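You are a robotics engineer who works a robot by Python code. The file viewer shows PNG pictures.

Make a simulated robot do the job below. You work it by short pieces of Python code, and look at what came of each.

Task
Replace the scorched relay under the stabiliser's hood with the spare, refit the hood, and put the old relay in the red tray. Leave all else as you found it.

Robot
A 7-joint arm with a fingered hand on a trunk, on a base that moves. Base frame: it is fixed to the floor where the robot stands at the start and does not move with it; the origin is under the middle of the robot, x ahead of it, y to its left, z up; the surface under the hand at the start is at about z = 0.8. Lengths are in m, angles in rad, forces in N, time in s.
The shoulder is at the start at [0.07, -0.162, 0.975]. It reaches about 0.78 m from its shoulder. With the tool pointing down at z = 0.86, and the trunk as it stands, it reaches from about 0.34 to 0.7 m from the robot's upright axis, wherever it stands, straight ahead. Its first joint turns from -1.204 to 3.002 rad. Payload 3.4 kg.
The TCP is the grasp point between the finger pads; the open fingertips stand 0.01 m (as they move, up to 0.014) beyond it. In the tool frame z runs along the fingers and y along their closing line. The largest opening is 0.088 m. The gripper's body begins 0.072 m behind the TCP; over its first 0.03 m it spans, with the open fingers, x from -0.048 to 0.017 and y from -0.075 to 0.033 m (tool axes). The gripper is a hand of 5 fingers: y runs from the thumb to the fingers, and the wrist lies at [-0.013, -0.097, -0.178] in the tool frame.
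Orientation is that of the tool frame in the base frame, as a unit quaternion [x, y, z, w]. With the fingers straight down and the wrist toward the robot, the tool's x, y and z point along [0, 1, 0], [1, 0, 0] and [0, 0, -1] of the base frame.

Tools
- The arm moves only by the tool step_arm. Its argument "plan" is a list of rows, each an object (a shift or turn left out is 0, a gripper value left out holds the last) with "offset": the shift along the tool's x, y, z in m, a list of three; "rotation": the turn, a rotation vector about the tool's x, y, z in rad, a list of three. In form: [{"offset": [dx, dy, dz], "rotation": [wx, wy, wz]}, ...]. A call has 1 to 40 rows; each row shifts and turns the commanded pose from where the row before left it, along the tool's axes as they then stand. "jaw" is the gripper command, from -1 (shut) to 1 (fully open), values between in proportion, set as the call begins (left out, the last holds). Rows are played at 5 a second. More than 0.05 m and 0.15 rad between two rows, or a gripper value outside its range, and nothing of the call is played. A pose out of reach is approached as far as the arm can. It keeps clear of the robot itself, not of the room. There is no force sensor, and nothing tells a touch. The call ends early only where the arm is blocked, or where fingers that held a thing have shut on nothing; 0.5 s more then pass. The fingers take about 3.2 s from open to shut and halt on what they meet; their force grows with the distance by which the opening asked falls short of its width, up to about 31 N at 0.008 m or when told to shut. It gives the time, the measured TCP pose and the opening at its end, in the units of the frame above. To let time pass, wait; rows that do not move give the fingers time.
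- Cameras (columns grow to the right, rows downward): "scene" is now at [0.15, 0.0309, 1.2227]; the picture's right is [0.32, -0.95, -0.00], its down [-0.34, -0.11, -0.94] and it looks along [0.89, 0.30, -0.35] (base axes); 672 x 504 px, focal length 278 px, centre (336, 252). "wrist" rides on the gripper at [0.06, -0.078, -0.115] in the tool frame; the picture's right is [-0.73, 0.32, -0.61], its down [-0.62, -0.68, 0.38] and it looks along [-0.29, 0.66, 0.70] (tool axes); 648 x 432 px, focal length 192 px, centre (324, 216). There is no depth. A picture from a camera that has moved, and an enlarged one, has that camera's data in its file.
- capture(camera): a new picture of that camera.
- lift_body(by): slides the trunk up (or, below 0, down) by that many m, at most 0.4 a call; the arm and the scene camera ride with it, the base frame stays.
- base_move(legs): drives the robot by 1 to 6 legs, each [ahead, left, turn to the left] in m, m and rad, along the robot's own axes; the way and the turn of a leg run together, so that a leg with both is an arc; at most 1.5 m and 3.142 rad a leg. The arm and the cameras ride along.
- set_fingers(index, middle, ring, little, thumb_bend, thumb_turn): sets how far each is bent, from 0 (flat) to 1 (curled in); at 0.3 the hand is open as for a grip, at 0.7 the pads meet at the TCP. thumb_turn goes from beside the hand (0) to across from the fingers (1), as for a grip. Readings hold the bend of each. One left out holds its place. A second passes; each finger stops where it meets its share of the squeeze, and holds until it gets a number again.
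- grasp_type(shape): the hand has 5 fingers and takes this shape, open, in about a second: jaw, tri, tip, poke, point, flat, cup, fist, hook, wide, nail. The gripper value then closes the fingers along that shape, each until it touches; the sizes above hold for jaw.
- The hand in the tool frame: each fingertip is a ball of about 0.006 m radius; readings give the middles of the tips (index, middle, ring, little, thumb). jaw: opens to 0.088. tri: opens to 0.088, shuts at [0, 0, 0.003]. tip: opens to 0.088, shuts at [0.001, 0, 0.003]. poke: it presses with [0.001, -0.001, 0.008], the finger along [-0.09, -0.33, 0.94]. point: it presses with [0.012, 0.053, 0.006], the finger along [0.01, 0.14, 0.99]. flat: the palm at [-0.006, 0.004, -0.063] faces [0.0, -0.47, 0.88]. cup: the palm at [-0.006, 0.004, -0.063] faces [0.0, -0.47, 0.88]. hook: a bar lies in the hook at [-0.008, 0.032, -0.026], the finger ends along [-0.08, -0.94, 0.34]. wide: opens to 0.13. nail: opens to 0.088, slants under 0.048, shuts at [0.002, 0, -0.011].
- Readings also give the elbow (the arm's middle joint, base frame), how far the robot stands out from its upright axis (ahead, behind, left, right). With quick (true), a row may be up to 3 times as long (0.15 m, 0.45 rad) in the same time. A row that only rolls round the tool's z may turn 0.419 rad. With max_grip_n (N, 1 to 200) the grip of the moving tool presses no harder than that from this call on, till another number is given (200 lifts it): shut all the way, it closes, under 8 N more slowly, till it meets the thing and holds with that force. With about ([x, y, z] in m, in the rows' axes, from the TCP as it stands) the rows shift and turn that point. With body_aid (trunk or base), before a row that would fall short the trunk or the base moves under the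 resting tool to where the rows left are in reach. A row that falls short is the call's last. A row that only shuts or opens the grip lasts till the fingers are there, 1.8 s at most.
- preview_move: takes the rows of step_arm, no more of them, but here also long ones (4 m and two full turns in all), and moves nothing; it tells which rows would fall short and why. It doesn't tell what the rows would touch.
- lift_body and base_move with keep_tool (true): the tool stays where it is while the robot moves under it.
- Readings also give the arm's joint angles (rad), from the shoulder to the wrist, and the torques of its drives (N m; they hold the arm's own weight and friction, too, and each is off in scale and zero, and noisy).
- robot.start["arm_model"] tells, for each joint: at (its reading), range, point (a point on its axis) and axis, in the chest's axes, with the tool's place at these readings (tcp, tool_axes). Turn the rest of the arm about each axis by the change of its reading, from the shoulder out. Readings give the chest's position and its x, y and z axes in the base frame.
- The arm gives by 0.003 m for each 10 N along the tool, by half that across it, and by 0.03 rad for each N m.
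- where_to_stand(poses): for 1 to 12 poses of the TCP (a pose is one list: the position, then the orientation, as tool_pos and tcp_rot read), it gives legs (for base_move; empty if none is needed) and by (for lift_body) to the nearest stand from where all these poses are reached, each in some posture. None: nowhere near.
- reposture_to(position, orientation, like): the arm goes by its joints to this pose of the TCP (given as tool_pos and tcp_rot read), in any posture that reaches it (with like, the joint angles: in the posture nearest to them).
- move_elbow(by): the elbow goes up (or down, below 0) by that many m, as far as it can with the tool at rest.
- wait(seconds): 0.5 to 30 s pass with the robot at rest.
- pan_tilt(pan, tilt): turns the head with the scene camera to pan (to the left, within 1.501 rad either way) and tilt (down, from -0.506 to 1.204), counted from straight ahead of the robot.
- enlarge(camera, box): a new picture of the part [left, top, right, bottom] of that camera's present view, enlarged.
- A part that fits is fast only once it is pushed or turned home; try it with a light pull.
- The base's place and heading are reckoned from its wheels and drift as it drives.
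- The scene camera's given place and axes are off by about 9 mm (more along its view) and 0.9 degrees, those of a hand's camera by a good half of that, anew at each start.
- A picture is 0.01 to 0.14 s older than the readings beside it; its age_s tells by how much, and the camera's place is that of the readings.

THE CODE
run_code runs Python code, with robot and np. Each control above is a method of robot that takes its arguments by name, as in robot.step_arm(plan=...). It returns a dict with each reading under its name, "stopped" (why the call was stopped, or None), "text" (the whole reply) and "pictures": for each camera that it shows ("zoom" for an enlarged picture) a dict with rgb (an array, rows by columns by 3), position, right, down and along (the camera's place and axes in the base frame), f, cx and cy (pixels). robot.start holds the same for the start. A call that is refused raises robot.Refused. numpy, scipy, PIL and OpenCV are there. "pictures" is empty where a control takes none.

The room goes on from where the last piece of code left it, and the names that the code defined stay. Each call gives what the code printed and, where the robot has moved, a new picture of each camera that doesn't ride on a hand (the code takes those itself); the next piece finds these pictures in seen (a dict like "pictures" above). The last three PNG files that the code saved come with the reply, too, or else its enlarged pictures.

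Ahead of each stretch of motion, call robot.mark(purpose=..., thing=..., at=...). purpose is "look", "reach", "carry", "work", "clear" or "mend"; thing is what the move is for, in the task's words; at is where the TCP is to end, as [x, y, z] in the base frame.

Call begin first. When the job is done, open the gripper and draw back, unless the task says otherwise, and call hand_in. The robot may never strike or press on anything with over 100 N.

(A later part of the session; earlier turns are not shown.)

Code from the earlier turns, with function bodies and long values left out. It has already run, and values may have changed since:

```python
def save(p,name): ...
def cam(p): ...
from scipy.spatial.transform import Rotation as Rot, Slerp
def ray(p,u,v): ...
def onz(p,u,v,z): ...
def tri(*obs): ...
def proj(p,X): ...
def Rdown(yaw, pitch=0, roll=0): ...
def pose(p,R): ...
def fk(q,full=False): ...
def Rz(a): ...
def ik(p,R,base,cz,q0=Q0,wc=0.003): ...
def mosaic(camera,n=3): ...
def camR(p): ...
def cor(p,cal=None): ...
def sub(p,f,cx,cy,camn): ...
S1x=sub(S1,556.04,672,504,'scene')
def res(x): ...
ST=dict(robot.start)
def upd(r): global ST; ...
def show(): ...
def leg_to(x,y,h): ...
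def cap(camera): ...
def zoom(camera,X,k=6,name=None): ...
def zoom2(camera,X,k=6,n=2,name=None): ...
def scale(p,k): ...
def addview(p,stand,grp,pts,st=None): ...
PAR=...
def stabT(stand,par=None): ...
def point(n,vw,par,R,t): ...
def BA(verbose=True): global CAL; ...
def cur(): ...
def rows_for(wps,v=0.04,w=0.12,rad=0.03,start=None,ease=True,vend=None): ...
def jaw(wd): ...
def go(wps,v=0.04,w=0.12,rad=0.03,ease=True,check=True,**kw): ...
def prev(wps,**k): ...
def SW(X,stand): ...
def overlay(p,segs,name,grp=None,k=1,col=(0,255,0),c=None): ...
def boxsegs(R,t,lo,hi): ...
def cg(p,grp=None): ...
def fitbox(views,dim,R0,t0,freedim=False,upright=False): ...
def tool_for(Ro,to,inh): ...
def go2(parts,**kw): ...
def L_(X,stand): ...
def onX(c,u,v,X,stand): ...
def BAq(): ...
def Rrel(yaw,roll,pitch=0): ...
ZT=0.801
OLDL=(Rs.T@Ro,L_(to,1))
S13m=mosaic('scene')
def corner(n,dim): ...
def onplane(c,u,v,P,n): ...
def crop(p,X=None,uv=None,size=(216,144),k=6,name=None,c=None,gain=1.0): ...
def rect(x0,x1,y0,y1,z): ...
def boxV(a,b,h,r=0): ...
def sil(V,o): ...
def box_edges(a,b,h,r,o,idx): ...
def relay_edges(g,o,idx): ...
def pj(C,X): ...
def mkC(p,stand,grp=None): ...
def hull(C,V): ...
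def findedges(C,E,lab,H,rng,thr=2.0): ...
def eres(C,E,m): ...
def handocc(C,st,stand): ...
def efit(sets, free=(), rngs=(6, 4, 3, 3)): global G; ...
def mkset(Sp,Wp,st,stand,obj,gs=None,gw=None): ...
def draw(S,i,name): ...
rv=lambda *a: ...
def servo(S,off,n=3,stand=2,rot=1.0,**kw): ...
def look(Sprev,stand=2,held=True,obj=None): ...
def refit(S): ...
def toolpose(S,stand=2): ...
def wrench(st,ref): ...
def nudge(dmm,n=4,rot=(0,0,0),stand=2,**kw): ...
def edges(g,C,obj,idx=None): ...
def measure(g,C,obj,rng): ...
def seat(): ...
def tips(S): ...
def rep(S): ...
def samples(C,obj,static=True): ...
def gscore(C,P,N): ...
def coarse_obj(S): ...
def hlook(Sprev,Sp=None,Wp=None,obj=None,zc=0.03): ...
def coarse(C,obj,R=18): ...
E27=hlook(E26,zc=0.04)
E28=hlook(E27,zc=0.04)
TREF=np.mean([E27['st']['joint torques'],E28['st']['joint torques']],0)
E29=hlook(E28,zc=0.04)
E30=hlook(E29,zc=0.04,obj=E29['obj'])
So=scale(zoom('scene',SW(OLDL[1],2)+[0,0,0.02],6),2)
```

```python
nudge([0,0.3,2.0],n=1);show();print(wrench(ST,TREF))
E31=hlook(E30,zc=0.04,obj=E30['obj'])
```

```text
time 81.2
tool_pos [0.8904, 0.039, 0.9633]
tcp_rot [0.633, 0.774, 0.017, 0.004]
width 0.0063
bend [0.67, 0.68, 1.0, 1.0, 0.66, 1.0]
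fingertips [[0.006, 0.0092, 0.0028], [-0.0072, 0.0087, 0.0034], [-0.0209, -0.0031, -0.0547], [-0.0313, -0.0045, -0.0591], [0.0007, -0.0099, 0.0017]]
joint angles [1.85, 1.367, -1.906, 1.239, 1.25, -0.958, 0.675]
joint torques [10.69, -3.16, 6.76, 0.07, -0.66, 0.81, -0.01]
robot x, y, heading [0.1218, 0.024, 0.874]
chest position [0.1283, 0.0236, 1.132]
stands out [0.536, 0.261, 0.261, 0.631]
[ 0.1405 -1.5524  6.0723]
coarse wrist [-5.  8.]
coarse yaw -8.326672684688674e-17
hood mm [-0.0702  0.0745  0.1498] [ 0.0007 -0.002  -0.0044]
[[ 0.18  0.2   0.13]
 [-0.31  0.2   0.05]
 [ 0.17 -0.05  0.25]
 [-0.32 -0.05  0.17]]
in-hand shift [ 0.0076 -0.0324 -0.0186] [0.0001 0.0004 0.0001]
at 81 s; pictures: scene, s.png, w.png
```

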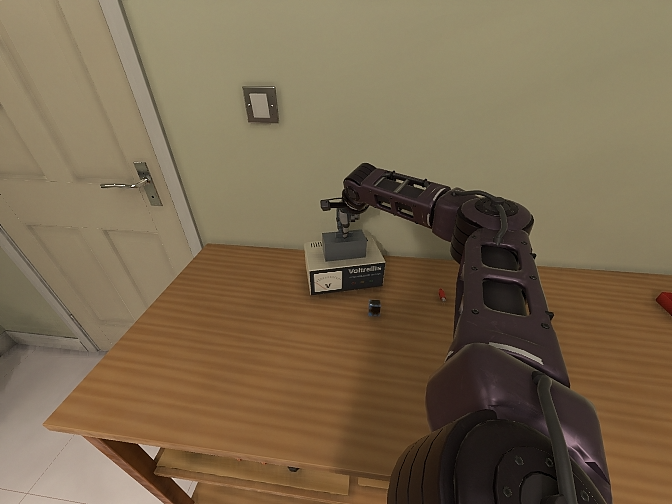

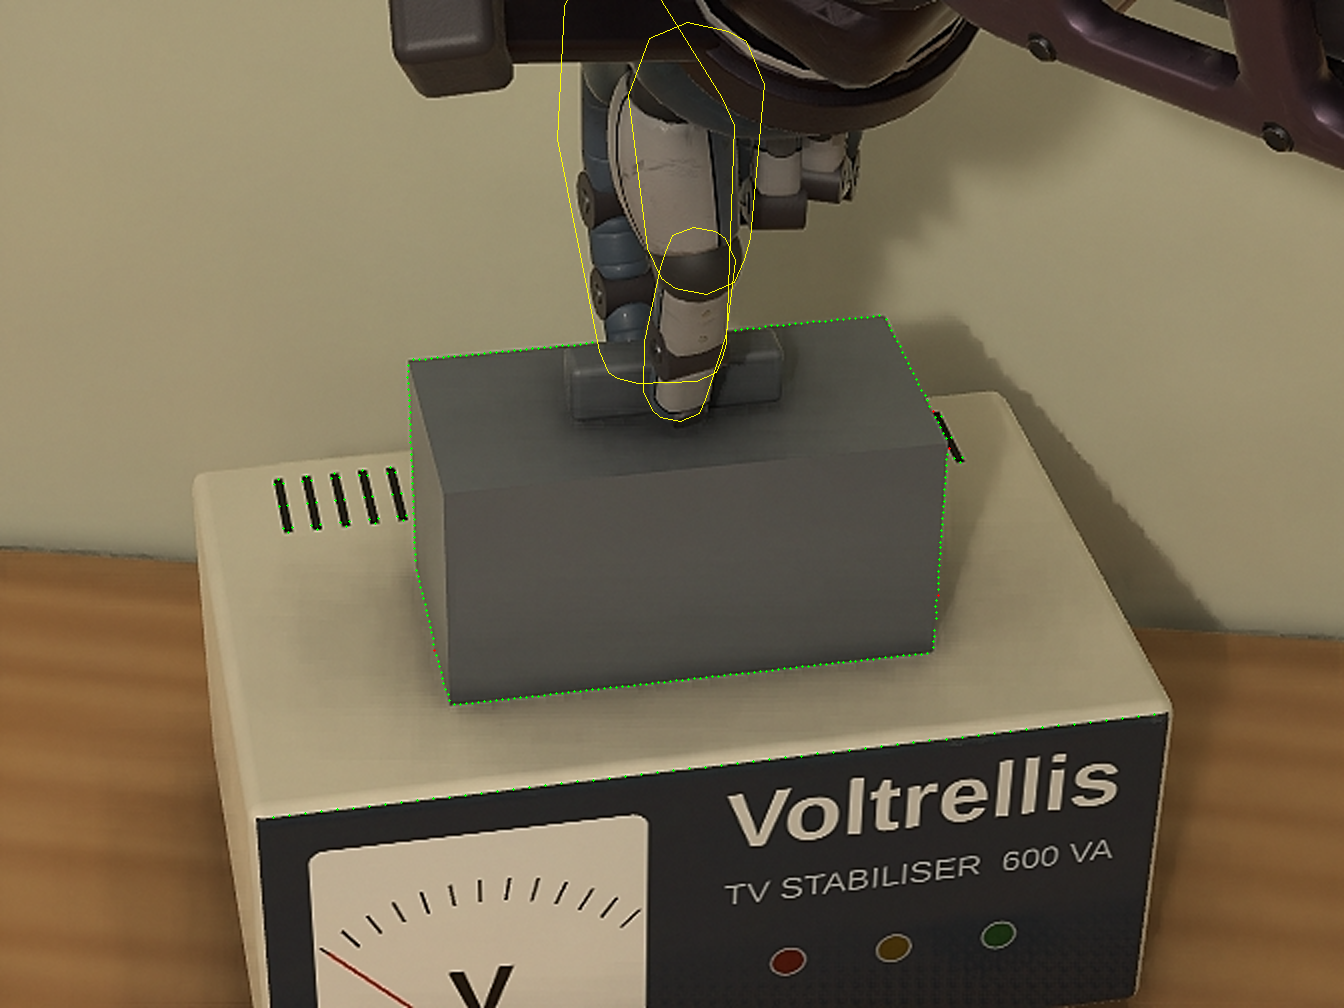

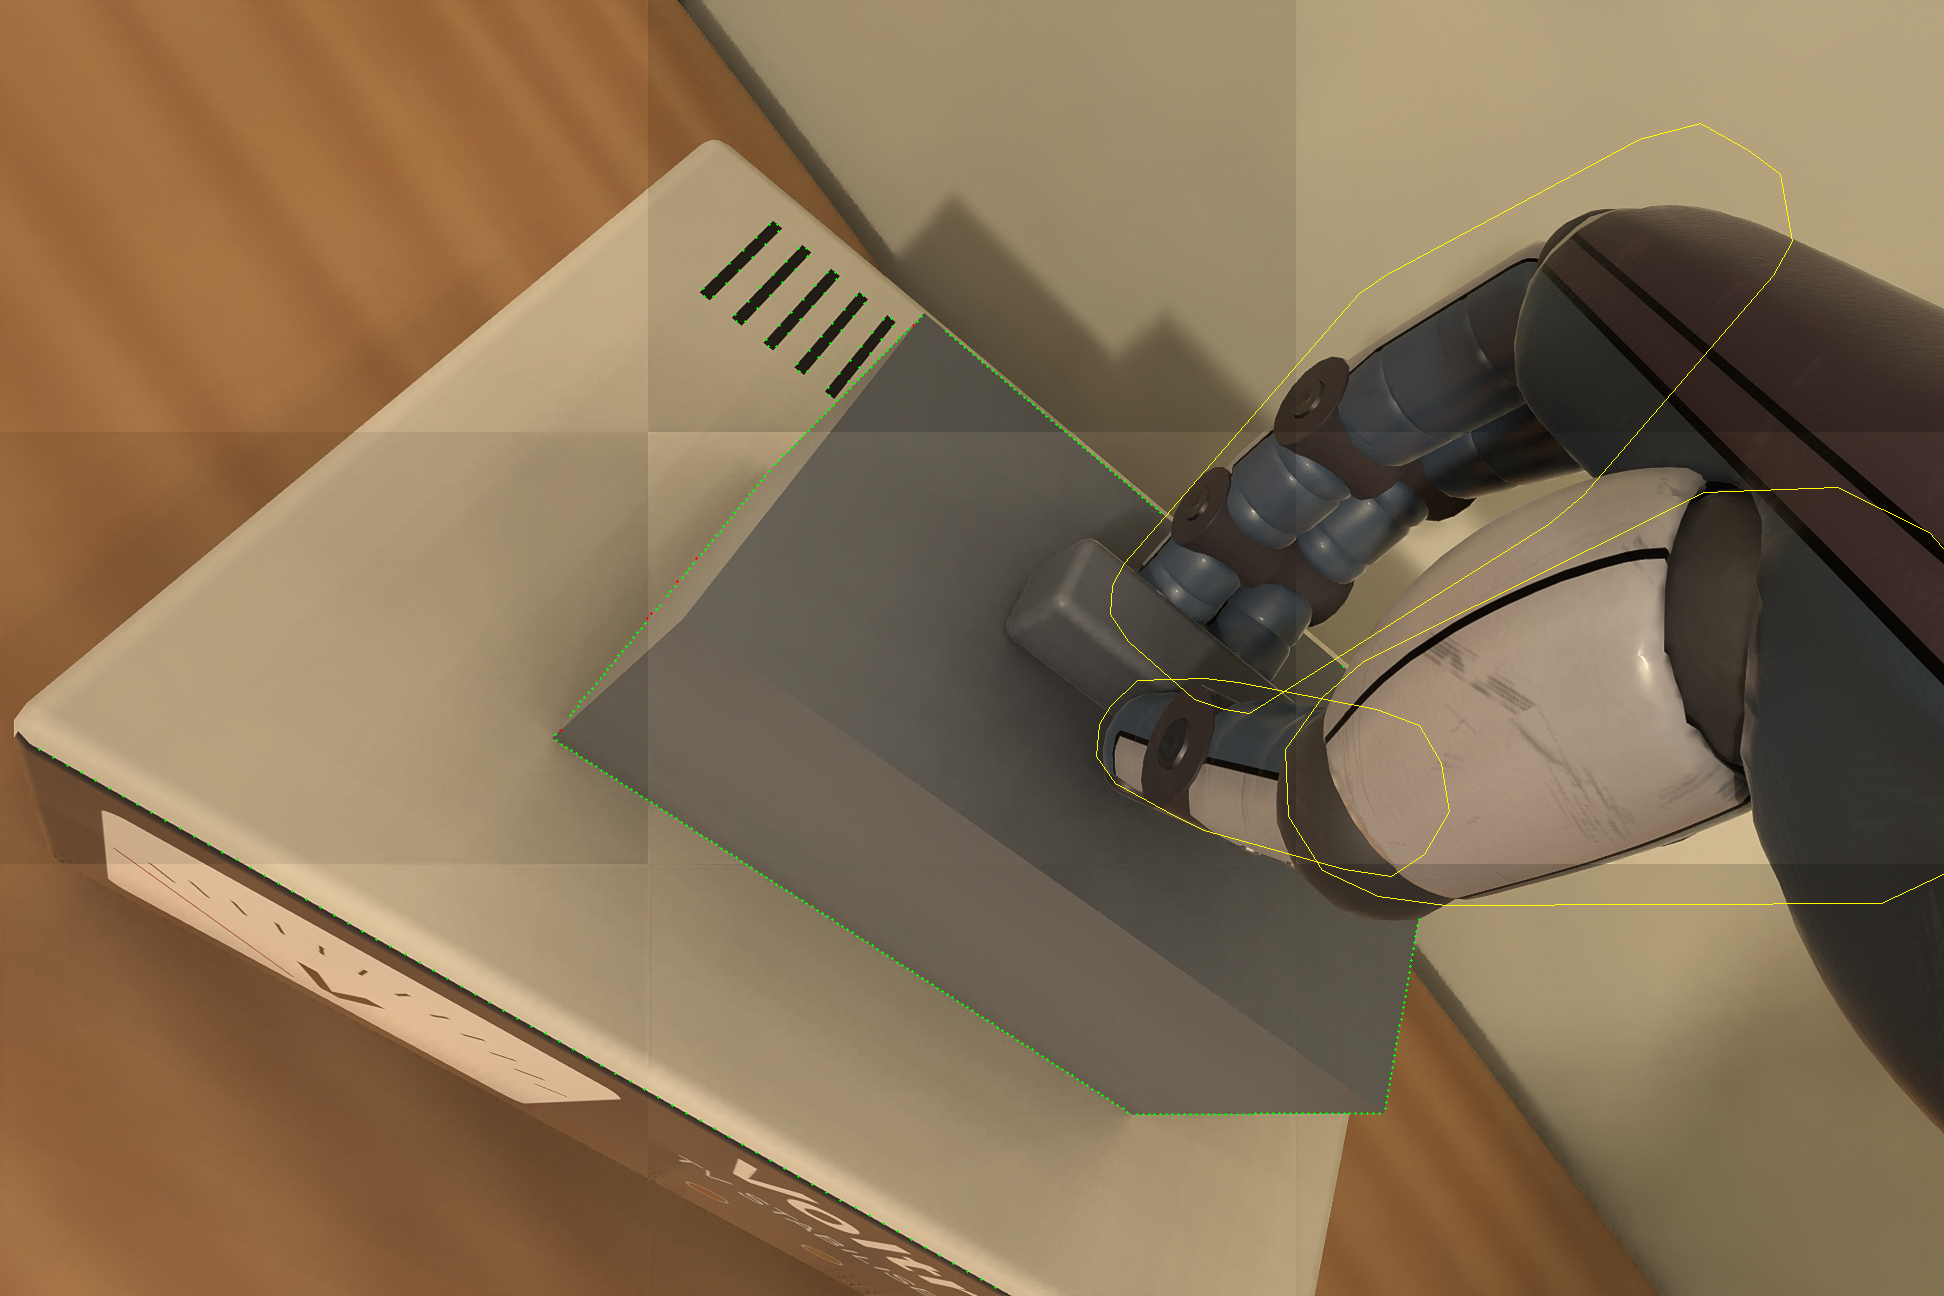

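```python
Rs,ts=stabT(2);to=SW(OLDL[1],2);Ro=Rs@OLDL[0];yo=Rot.from_matrix(Ro).as_rotvec()[2]
c=cg(So,'S18');top=np.array([onz(c,*uv,to[2]+0.0358) for uv in [(603,415),(737,421),(742,495),(607,489)]]);print(to,yo,top.mean(0))
TP=np.array([0.755,-0.835,0.838])
for roll,pitch in [(0.5,0.1),(0.6,0.1),(0.7,0.1),(0.6,0.2)]:
  for cz in (1.13,1.03):
    best=[]
    for yaw in (-1.1,-1.3,-1.5,-1.7):
      for h in (0.2,0.4):
        q,e,mg,el=ik(TP,Rrel(yaw,roll,pitch),(0.11,-0.232,h),cz,np.array([1.2,1.5,-1.4,0.7,1.0,-0.8,1.5]))
        best.append((round(float(e),4),-round(float(q[3]),2),round(float(mg),2),yaw,h,q.round(2).tolist()))
    print(roll,pitch,cz,sorted(best)[0])
  R=Rrel(yo,roll,pitch);q,e,mg,el=ik(to+[0,0,0.026],R,ST['robot x, y, heading'],1.13,np.array(ST['joint angles']))
  print('  pick',q.round(2),round(e,4),round(mg,2),el,'wrist',R@[-0.013,-0.097,-0.178],'little',R@[-0.04,0.02,-0.035],R@[-0.048,0.0,-0.07],'ring',R@[-0.028,0.015,-0.025])
```

```text
[ 0.7513 -0.0369  0.8086] -0.06982554356061768 [ 0.7509 -0.0368  0.8444]
0.5 0.1 1.13 (0.0085, -0.2, 0.17, -1.5, 0.4, [0.99, 1.15, -1.55, 0.2, 1.37, -0.49, 1.54])
0.5 0.1 1.03 (0.0, -0.52, 0.49, -1.5, 0.4, [1.17, 1.35, -1.22, 0.52, 0.95, -0.8, 1.54])
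  pick [ 1.58  1.89 -2.15  1.86  0.33 -0.43  2.02] 0.0 0.41 [ 0.4715 -0.2755  1.1142] wrist [-0.1204 -0.0835  0.1407] little [ 0.0127 -0.0538  0.0131] [-0.0122 -0.0748  0.0381] ring [ 0.0098 -0.038   0.0097]
0.6 0.1 1.13 (0.0034, -0.2, 0.17, -1.5, 0.4, [0.93, 1.16, -1.49, 0.2, 1.39, -0.41, 1.59])
0.6 0.1 1.03 (0.0, -0.67, 0.64, -1.5, 0.4, [1.04, 1.43, -1.2, 0.67, 0.94, -0.72, 1.73])
  pick [ 1.84  1.98 -2.32  1.83  0.44 -0.36  1.85] 0.0 0.25 [ 0.4518 -0.2852  1.0845] wrist [-0.1214 -0.097   0.1308] little [ 0.0126 -0.0548  0.0078] [-0.0125 -0.0783  0.0304] ring [ 0.0097 -0.0388  0.006 ]
0.7 0.1 1.13 (0.0, -0.31, 0.28, -1.5, 0.4, [0.75, 1.2, -1.07, 0.31, 1.01, -0.37, 1.78])
0.7 0.1 1.03 (0.0, -0.77, 0.73, -1.5, 0.4, [0.94, 1.49, -1.2, 0.77, 0.91, -0.62, 1.94])
  pick [ 2.01  2.07 -2.4   1.8   0.63 -0.29  1.62] 0.0 0.17 [ 0.4342 -0.2892  1.0565] wrist [-0.1222 -0.1095  0.1197] little [ 0.0126 -0.0553  0.0024] [-0.0127 -0.0809  0.0223] ring [ 0.0097 -0.0392  0.0021]
0.6 0.2 1.13 (0.0002, -0.21, 0.17, -1.3, 0.4, [0.78, 1.16, -1.06, 0.21, 1.22, -0.3, 1.33])
0.6 0.2 1.03 (0.0, -0.75, 0.64, -1.5, 0.4, [1.0, 1.44, -1.19, 0.75, 0.74, -0.78, 1.94])
  pick [ 2.05  2.08 -2.43  1.89  0.28 -0.47  1.86] 0.0 0.13 [ 0.4316 -0.2886  1.0498] wrist [-0.137  -0.089   0.1207] little [ 0.0088 -0.0554  0.009 ] [-0.0193 -0.0772  0.0295] ring [ 0.007  -0.0392  0.0069]
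at 81 s; pictures: none, as the robot has not moved
```

```python
p,R=cur()
robot.mark(purpose="clear", thing="stabiliser's hood", at=(p+[0,0,0.045]).tolist())
upd(robot.step_arm(plan=[{}],jaw=jaw(0.03)));print(ST['width'])
ROLL,PITCH=0.55,0.12
Rg=Rrel(yo,ROLL,PITCH);gp=to+[0,0,0.0225]-Rg@[0,0,0.003];print(gp)
robot.mark(purpose="reach", thing="old relay", at=gp.tolist())
p,R=cur();wps=[(p+[0,0,0.05],R),(gp+[0,0,0.165],Rg)]
prev(wps)
go(wps,jaw=jaw(0.046),v=0.03);show()
upd(robot.lift_body(by=-0.12));show();print(ST['elbow'])
ST32=ST
S32=zoom2('scene',to+[0.05,0.02,0.04],name='s.png');W32=zoom2('wrist',to+[0,0,0.03],name='w.png')
```

```text
0.0305
[ 0.7509 -0.0385  0.8336]
every row is in reach
fingertips at the last pose, as now bent (base frame): [[0.773, -0.034, 1.003], [0.772, -0.046, 0.996], [0.736, -0.079, 1.028], [0.735, -0.091, 1.028], [0.73, -0.034, 0.996]]
9 rows; err [-0.0017  0.0002  0.0022] [ 0.0011  0.0001 -0.0007]
time 85.7
tool_pos [0.7492, -0.0383, 1.0008]
tcp_rot [0.714, 0.643, 0.238, -0.143]
width 0.0448
bend [0.49, 0.5, 0.95, 0.96, 0.5, 1.0]
fingertips [[0.007, 0.0291, 0.0026], [-0.0076, 0.0293, 0.0036], [-0.021, -0.006, -0.0473], [-0.031, -0.0072, -0.0513], [-0.0002, -0.03, 0.0022]]
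joint angles [2.08, 2.108, -1.81, 2.066, 1.058, -1.04, 1.19]
joint torques [0.34, -5.58, 4.86, 2.34, -0.3, 0.51, 0.07]
robot x, y, heading [0.1219, 0.024, 0.874]
chest position [0.1268, 0.0216, 1.1337]
stands out [0.383, 0.261, 0.261, 0.58]
time 87.7
tool_pos [0.7489, -0.038, 0.8813]
tcp_rot [0.714, 0.643, 0.238, -0.142]
width 0.0448
bend [0.49, 0.5, 0.95, 0.96, 0.5, 1.0]
fingertips [[0.007, 0.0291, 0.0026], [-0.0076, 0.0293, 0.0036], [-0.021, -0.006, -0.0473], [-0.031, -0.0072, -0.0513], [-0.0002, -0.03, 0.0022]]
joint angles [2.075, 2.107, -1.801, 2.066, 1.061, -1.044, 1.19]
joint torques [0.71, -5.51, 4.6, 1.64, -0.29, 0.56, 0.03]
robot x, y, heading [0.1219, 0.024, 0.874]
chest position [0.1269, 0.0228, 1.0114]
stands out [0.383, 0.261, 0.261, 0.58]
[0.4368, -0.2916, 0.9395]
at 88 s; pictures: scene, s.png, w.png
```

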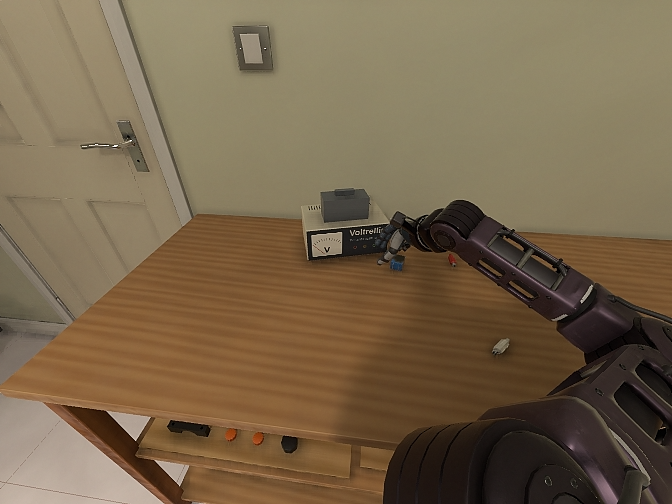

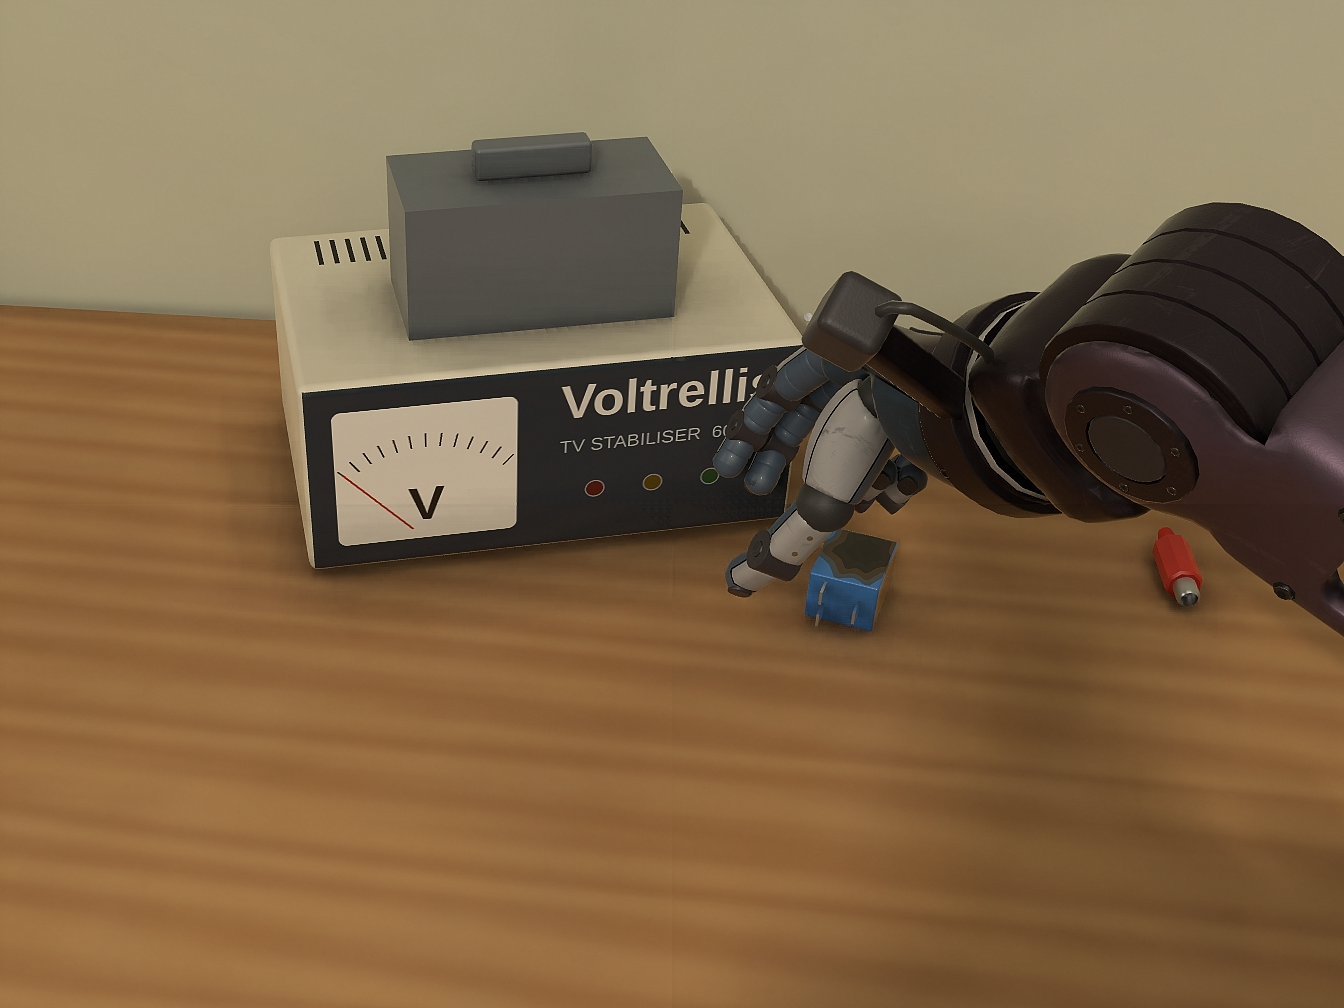

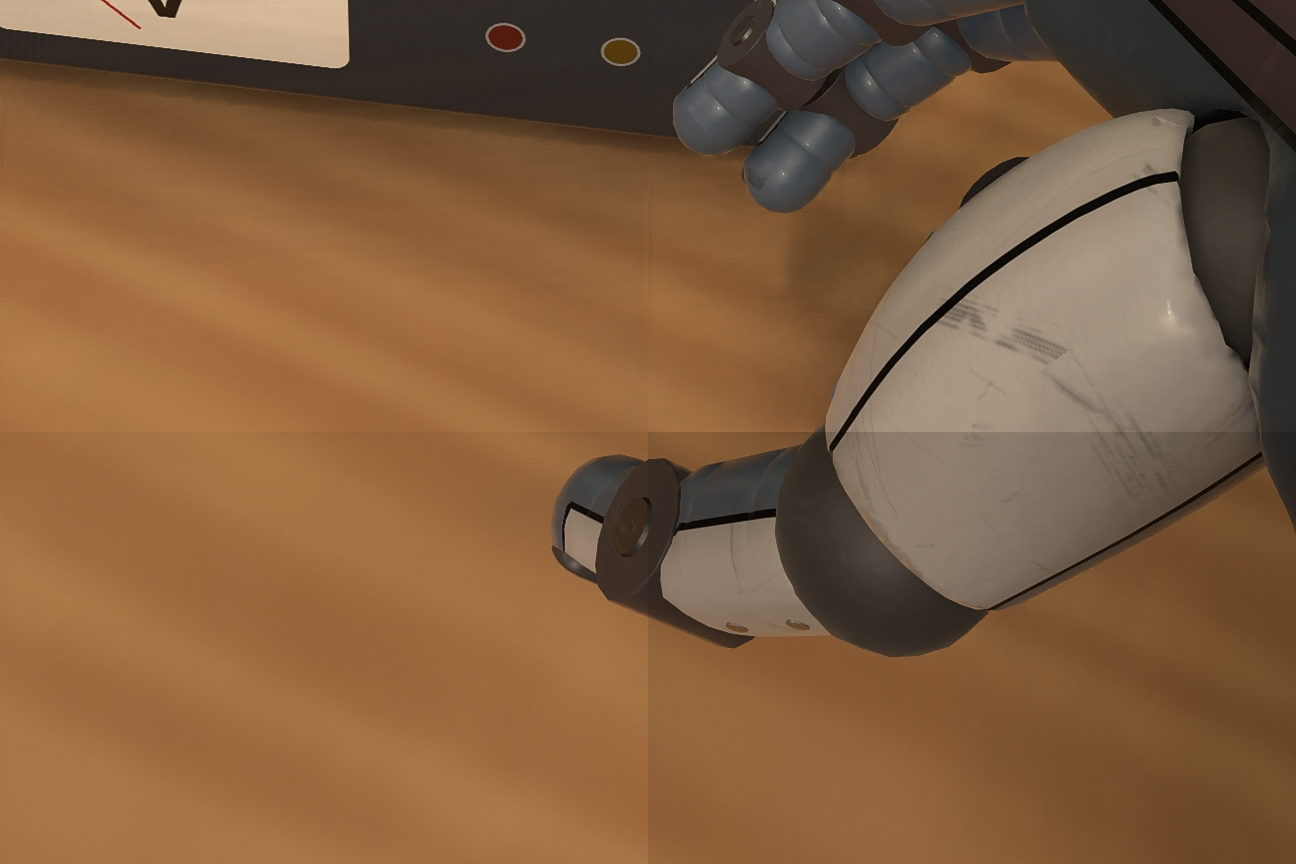

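```python
S33=scale(zoom('scene',[0.775,-0.075,0.81],6),2);a=crop(S33,X=[0.775,-0.075,0.81],size=(420,320),k=3,name='s.png',gain=1.4)
S33w=scale(zoom('scene',[0.56,-0.23,0.81],6),2);save(S33w,'w.png')
for n in ('wt','rt','bt'):
    X=SW(L_(np.r_[PAR[n],0.8075],0),2);print(n,X,proj(cg(S33w),X),proj(cg(S32),X))
print(proj(cg(S32),point('ledR',None,PAR,*stabT(2))),(594,488),[proj(cg(S32),point(n,None,PAR,*stabT(2))) for n in ('FBL','FBR','BTL','BTR')])
for P,R in [([0.755,-0.835,0.82],Rrel(-0.75,0,0.2)),([0.755,-0.835,0.82],Rrel(-0.75,0,0.35)),([0.764,-0.84,0.82],Rrel(-0.75,0,0.35)),([0.764,-0.84,0.82],Rrel(-0.75,0,0.5)),([0.752,-0.84,0.825],Rrel(-1.18,0.45,0.35))]:
    print(robot.where_to_stand(poses=[pose(P,R)])['text'].replace('\n',' '))
b=crop(S13m,uv=(960,1320),size=(560,380),k=2,name='legs.png',gain=1.5)
```

```text
wt [ 0.5486 -0.2135  0.8075] [589.563  582.9925] [1428.7815 1119.4963]
rt [ 0.7951 -0.2298  0.8075] [ 107.9871 -466.4961] [1187.9935  594.752 ]
bt [ 0.7226 -0.3913  0.8075] [1109.7307 -231.1296] [1688.8654  712.4352]
[594.8048 486.3961] (594, 488) [array([409.7759, 338.6824]), array([674.0015, 314.1988]), array([386.1862, 154.4609]), array([646.3631, 134.6368])]
legs: None by: None
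legs: None by: None
legs: None by: None
legs: None by: None
legs: None by: None
at 88 s; pictures: scene, s.png, w.png, legs.png
```

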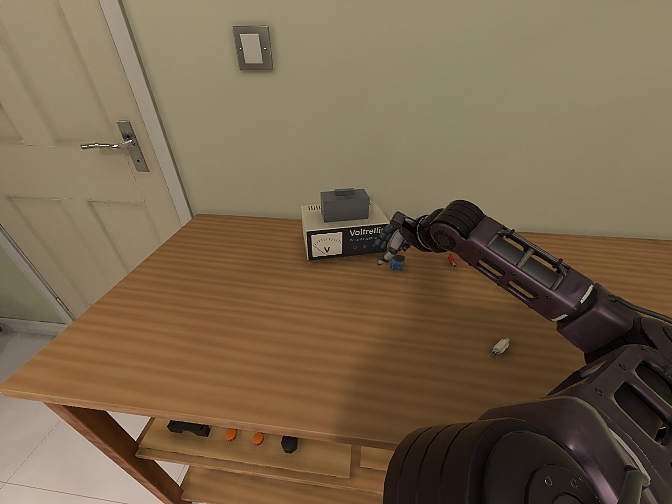

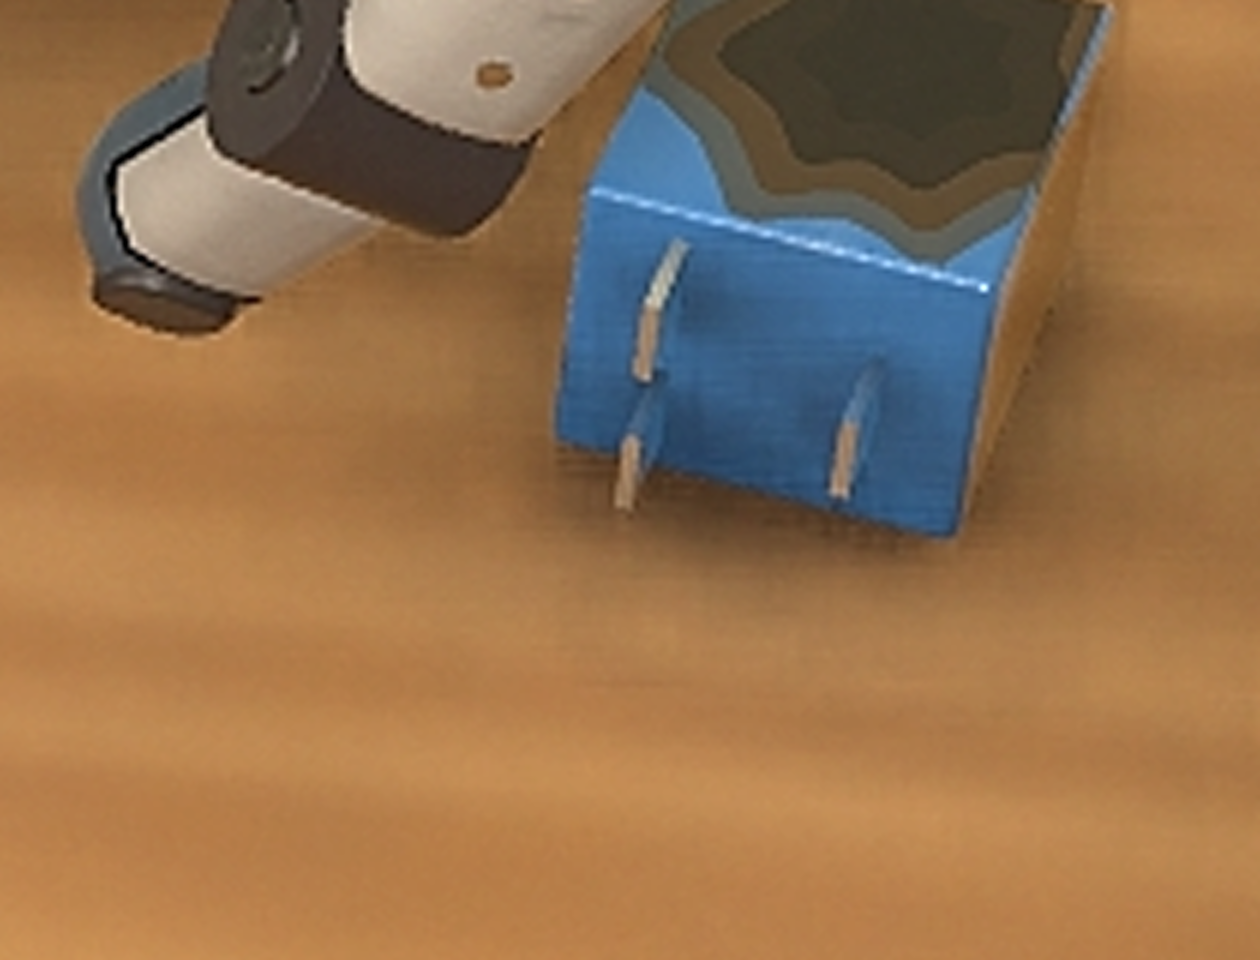

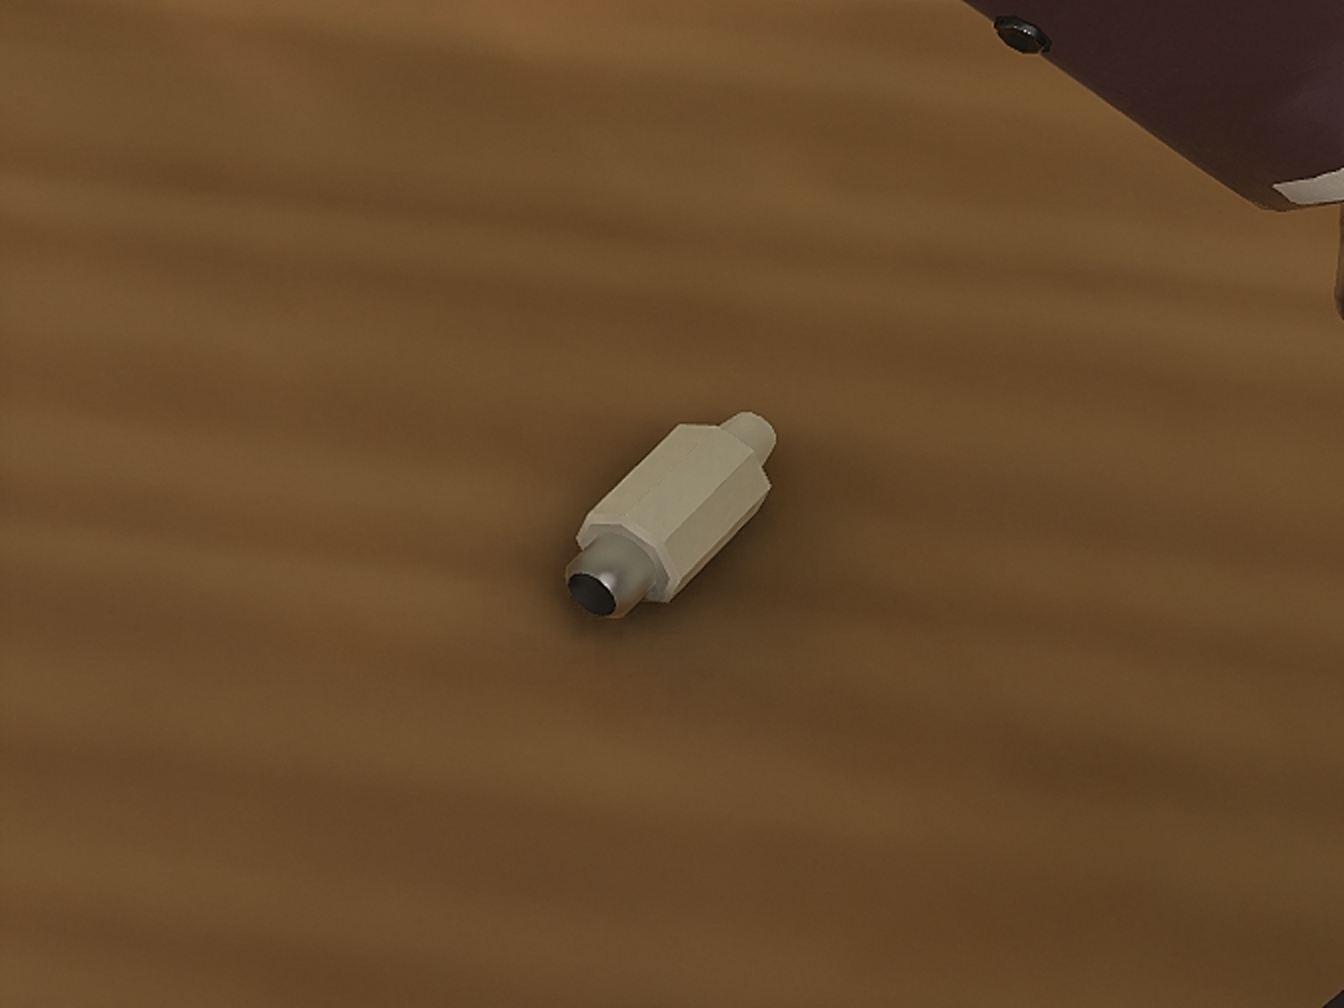

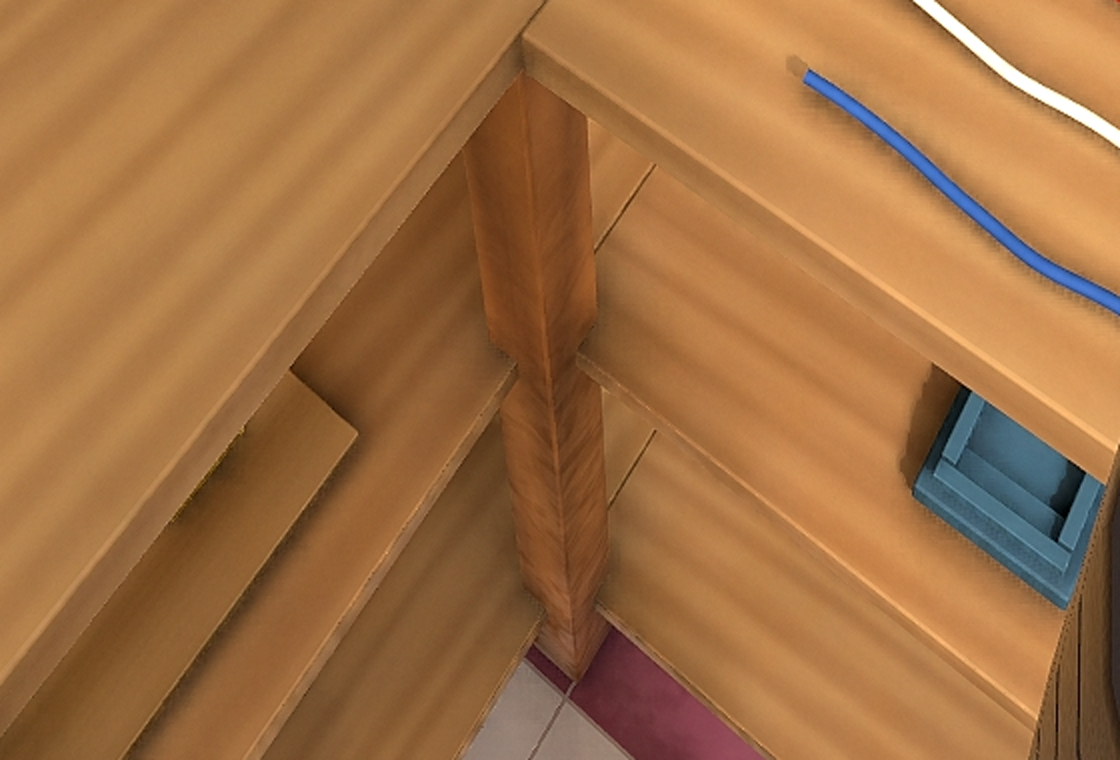

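```python
cb=cg(b);n_=np.array([0.9934,-0.115,0]);l_=np.array([0.115,0.9934,0])
CI=onz(cb,523,37,0.801);print('corner',CI,onz(cb,0,705,0.801),onz(cb,1115,442,0.801))
LF=onz(cb,577,682,0);print('leg foot',LF,(LF-CI)@n_,(LF-CI)@l_)
for nm,uv,nn in [('main low',(543,612),l_),('main mid',(516,364),l_),('side low',(597,604),n_),('side mid',(576,353),n_)]:
    X=onplane(cb,*uv,LF,nn);print(nm,X,(X-CI)@n_,(X-CI)@l_)
for nm,uv in [('main low',(465,758)),('side low',(770,756))]:
    for z in (0.1,0.15,0.2): X=onz(cb,*uv,z);print(nm,z,(X-CI)@n_,(X-CI)@l_)
c1=cg(S1x)
for uv in [(255,997),(965,920)]:
    for z in (0.1,0.15,0.2): X=onz(c1,*uv,z);print('S1 low',z,(X-CI)@n_,(X-CI)@l_)
RD=np.array([0.0108,0.0139,0.0355])
Rl0=Rz(-0.3)@rv(0,np.pi/2,0)
ca=cg(a);pts=[onz(ca,589,187,ZT+0.0218),onz(ca,994,288,ZT+0.0218),onz(ca,1113,3,ZT+0.0218),onz(ca,555,440,ZT),onz(ca,956,543,ZT)];print(np.array(pts))
e=pts[0]-pts[1];e2=pts[2]-pts[1];print(np.linalg.norm(e),np.linalg.norm(e2),np.arctan2(e[1],e[0]),np.arctan2(e2[1],e2[0])+np.pi/2);OC=(pts[0]+pts[2])/2;print(OC,L_(OC,2))
```

```text
corner [ 0.3553 -0.5425  0.801 ] [ 0.3763 -0.329   0.801 ] [ 0.1446 -0.5223  0.801 ]
leg foot [ 0.378  -0.5675  0.    ] 0.025392199570137674 -0.022271953284852923
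main low [ 0.4011 -0.5702  0.0786] 0.04860267923911024 -0.022271953284852944
main mid [ 0.3988 -0.5699  0.43  ] 0.046328884058479264 -0.022271953284852982
side low [ 0.3753 -0.5912  0.0716] 0.02539219957013766 -0.04608742299984391
side mid [ 0.3756 -0.5884  0.4296] 0.025392199570137705 -0.043272852235586586
main low 0.1 0.038380250679981624 0.06000976924913498
main low 0.15 0.0280226729556583 0.06669212435357068
main low 0.2 0.017665095231334874 0.0733744794580063
side low 0.1 -0.10256716048939278 -0.04134273742079526
side low 0.15 -0.10727037452142249 -0.03059444077771906
side low 0.2 -0.1119735885534522 -0.01984614413464275
S1 low 0.1 0.04110774331228399 1.1034012580885773
S1 low 0.15 0.026841604192217792 1.0753233274544138
S1 low 0.2 0.012575465072151648 1.0472453968202504
S1 low 0.1 0.0498987859977343 -0.014039660109202828
S1 low 0.15 0.03522918656780789 0.009166776224031815
S1 low 0.2 0.020559587137881394 0.03237321255726667
[[ 0.7906 -0.0732  0.8228]
 [ 0.7794 -0.0981  0.8228]
 [ 0.8114 -0.1125  0.8228]
 [ 0.7909 -0.0733  0.801 ]
 [ 0.7796 -0.0985  0.801 ]]
0.027309292801158683 0.03509223808462004 1.1476998318483245 1.1477374632415371
[ 0.801  -0.0929  0.8228] [-0.1125 -0.1125 -0.0725]
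at 88 s; pictures: none, as the robot has not moved
```

```python
HP=np.array([[x,y,z] for x in (-0.048,0.02) for y in (-0.04,0.035) for z in (-0.035,-0.07,-0.109)]+[[x,y,z] for x in (-0.016,0.016) for y,z in ((0.04,0.009),(0.05,-0.015),(0.053,-0.04),(-0.04,0.009),(-0.048,-0.03))]+[[-0.032,0.03,-0.02],[0.08,-0.08,-0.1]])
def clear(rows):
    p,R=cur();Rs,ts=stabT(2);out=[]
    for r in rows:
        p=p+R@r['offset'];R=R@rv(*r['rotation']);W=HP@R.T+p;X=(W-ts)@Rs
        d=np.linalg.norm(np.maximum(0,np.maximum([-0.058,-0.106,-0.1]-X,X-[0.085,0.106,0])),axis=1).min();out.append((round(d,3),round(W[:,2].min(),3)))
    return np.array(out).T
ROLL,PITCH=-0.47,0.1
Rg=Rrel(1.148,ROLL,PITCH);gp=np.r_[OC[:2],ZT+0.0138];gp[:2]-=(Rg@[0,0,0.003])[:2];print(gp)
p,R=cur();hov=gp+[0,0,0.04]
wps=[(hov-0.03*Rg[:,2]+[0,0,0.01],Rg),(hov,Rg)]
print(clear(rows_for(wps+[(gp,Rg)],w=0.13,v=0.02)));prev(wps+[(gp,Rg)],w=0.13,v=0.02)
print(ik(gp,Rg,ST['robot x, y, heading'],1.011,np.array(ST['joint angles'])))
for pitch in (0.1,0.2):
  for yaw in (-0.25,-0.5,-0.7):
    for h in (0.2,0.4):
      q,e,mg,el=ik([0.767,-0.837,0.817],Rrel(yaw,ROLL,pitch),(0.131,-0.26,h),1.011,np.array([1.2,1.5,-1.4,0.7,1.0,-0.8,0.5]));print(pitch,yaw,h,q.round(2),round(e,4),round(mg,2),el.round(2))
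```

```text
[ 0.7996 -0.0926  0.8148]
[[0.05  0.049 0.046 0.043 0.041 0.04  0.038 0.036 0.034 0.033 0.032 0.032 0.031 0.025 0.021 0.017 0.017 0.017]
 [0.861 0.861 0.861 0.862 0.863 0.864 0.867 0.867 0.867 0.868 0.869 0.871 0.867 0.854 0.835 0.816 0.803 0.796]]
every row is in reach
fingertips at the last pose, as now bent (base frame): [[0.806, -0.064, 0.809], [0.817, -0.069, 0.816], [0.793, -0.102, 0.863], [0.799, -0.106, 0.872], [0.789, -0.12, 0.808]]
(array([ 1.6764,  1.9578, -1.7715,  1.6393,  1.6942, -0.6263, -0.8655]), np.float64(1.9772239657008643e-07), np.float64(0.6078451770367199), array([ 0.459 , -0.2843,  0.9966]))
0.1 -0.25 0.2 [ 1.33  1.13 -1.25  0.61  1.02 -0.77 -0.09] 0.0 0.58 [ 0.43 -0.63  0.98]
0.1 -0.25 0.4 [ 1.14  1.43 -1.2   0.7   1.15 -0.71 -0.07] 0.0 0.67 [ 0.44 -0.63  0.99]
0.1 -0.5 0.2 [ 1.4   1.   -1.31  0.43  0.85 -0.86  0.17] 0.0 0.4 [ 0.47 -0.6   0.99]
0.1 -0.5 0.4 [ 1.26  1.33 -1.28  0.6   0.92 -0.86  0.23] 0.0 0.56 [ 0.46 -0.61  0.99]
0.1 -0.7 0.2 [ 1.45  0.86 -1.41  0.2   0.82 -0.88  0.32] 0.0056 0.17 [ 0.49 -0.57  0.99]
0.1 -0.7 0.4 [ 1.39  1.11 -1.32  0.21  0.84 -0.87  0.25] 0.0002 0.17 [ 0.51 -0.56  0.99]
0.2 -0.25 0.2 [ 1.24  1.22 -1.23  0.78  0.98 -0.67  0.03] 0.0 0.74 [ 0.41 -0.65  0.98]
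0.2 -0.25 0.4 [ 1.04  1.52 -1.22  0.84  1.15 -0.57  0.06] 0.0 0.8 [ 0.42 -0.65  1.  ]
0.2 -0.5 0.2 [ 1.31  1.13 -1.31  0.71  0.76 -0.83  0.36] 0.0 0.59 [ 0.43 -0.63  0.98]
0.2 -0.5 0.4 [ 1.13  1.43 -1.24  0.8   0.85 -0.78  0.41] 0.0 0.64 [ 0.44 -0.63  0.99]
0.2 -0.7 0.2 [ 1.38  0.99 -1.36  0.5   0.68 -0.91  0.5 ] 0.0 0.47 [ 0.47 -0.6   0.98]
0.2 -0.7 0.4 [ 1.24  1.32 -1.31  0.67  0.74 -0.92  0.55] 0.0 0.5 [ 0.46 -0.61  0.99]
at 88 s; pictures: scene
```

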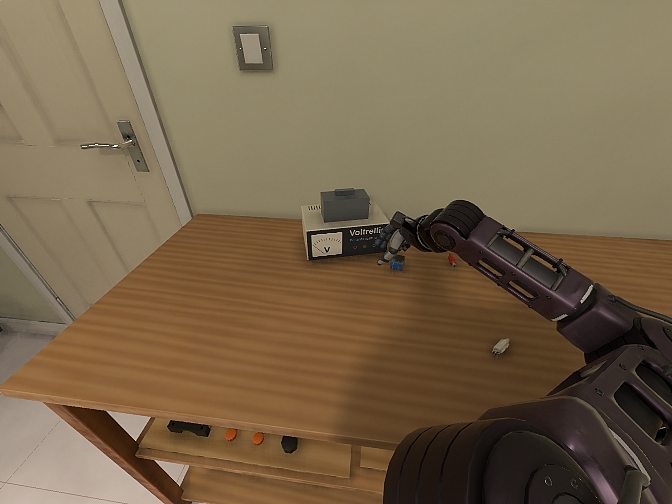

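```python
robot.mark(purpose="mend", thing="old relay", at=gp.tolist())
go(wps,w=0.13,v=0.02,jaw=jaw(0.05));show();print(ST['elbow'])
S34=scale(zoom('scene',OC+[0,0,0.02],6),2);save(S34,'s.png');W34=zoom2('wrist',OC+[0,0,0.015],name='w.png')
```

```text
16 rows; err [ 0.0002 -0.0006 -0.0029] [ 0.0041  0.0067 -0.0002]
time 91.4
tool_pos [0.7998, -0.0932, 0.8519]
tcp_rot [0.193, 0.953, 0.0, 0.234]
width 0.0483
bend [0.47, 0.48, 0.95, 0.96, 0.49, 1.0]
fingertips [[0.0067, 0.0307, 0.0035], [-0.0067, 0.0293, 0.003], [-0.021, -0.006, -0.0473], [-0.031, -0.0072, -0.0513], [0.0, -0.03, 0.0019]]
joint angles [1.916, 1.993, -1.747, 1.686, 1.571, -0.878, -0.801]
joint torques [1.03, -4.01, 5.35, 2.08, 0.08, 0.54, 0.07]
robot x, y, heading [0.1219, 0.024, 0.874]
chest position [0.1273, 0.0227, 1.0113]
stands out [0.394, 0.261, 0.261, 0.615]
[0.4588, -0.2842, 0.9714]
at 91 s; pictures: scene, s.png, w.png
```

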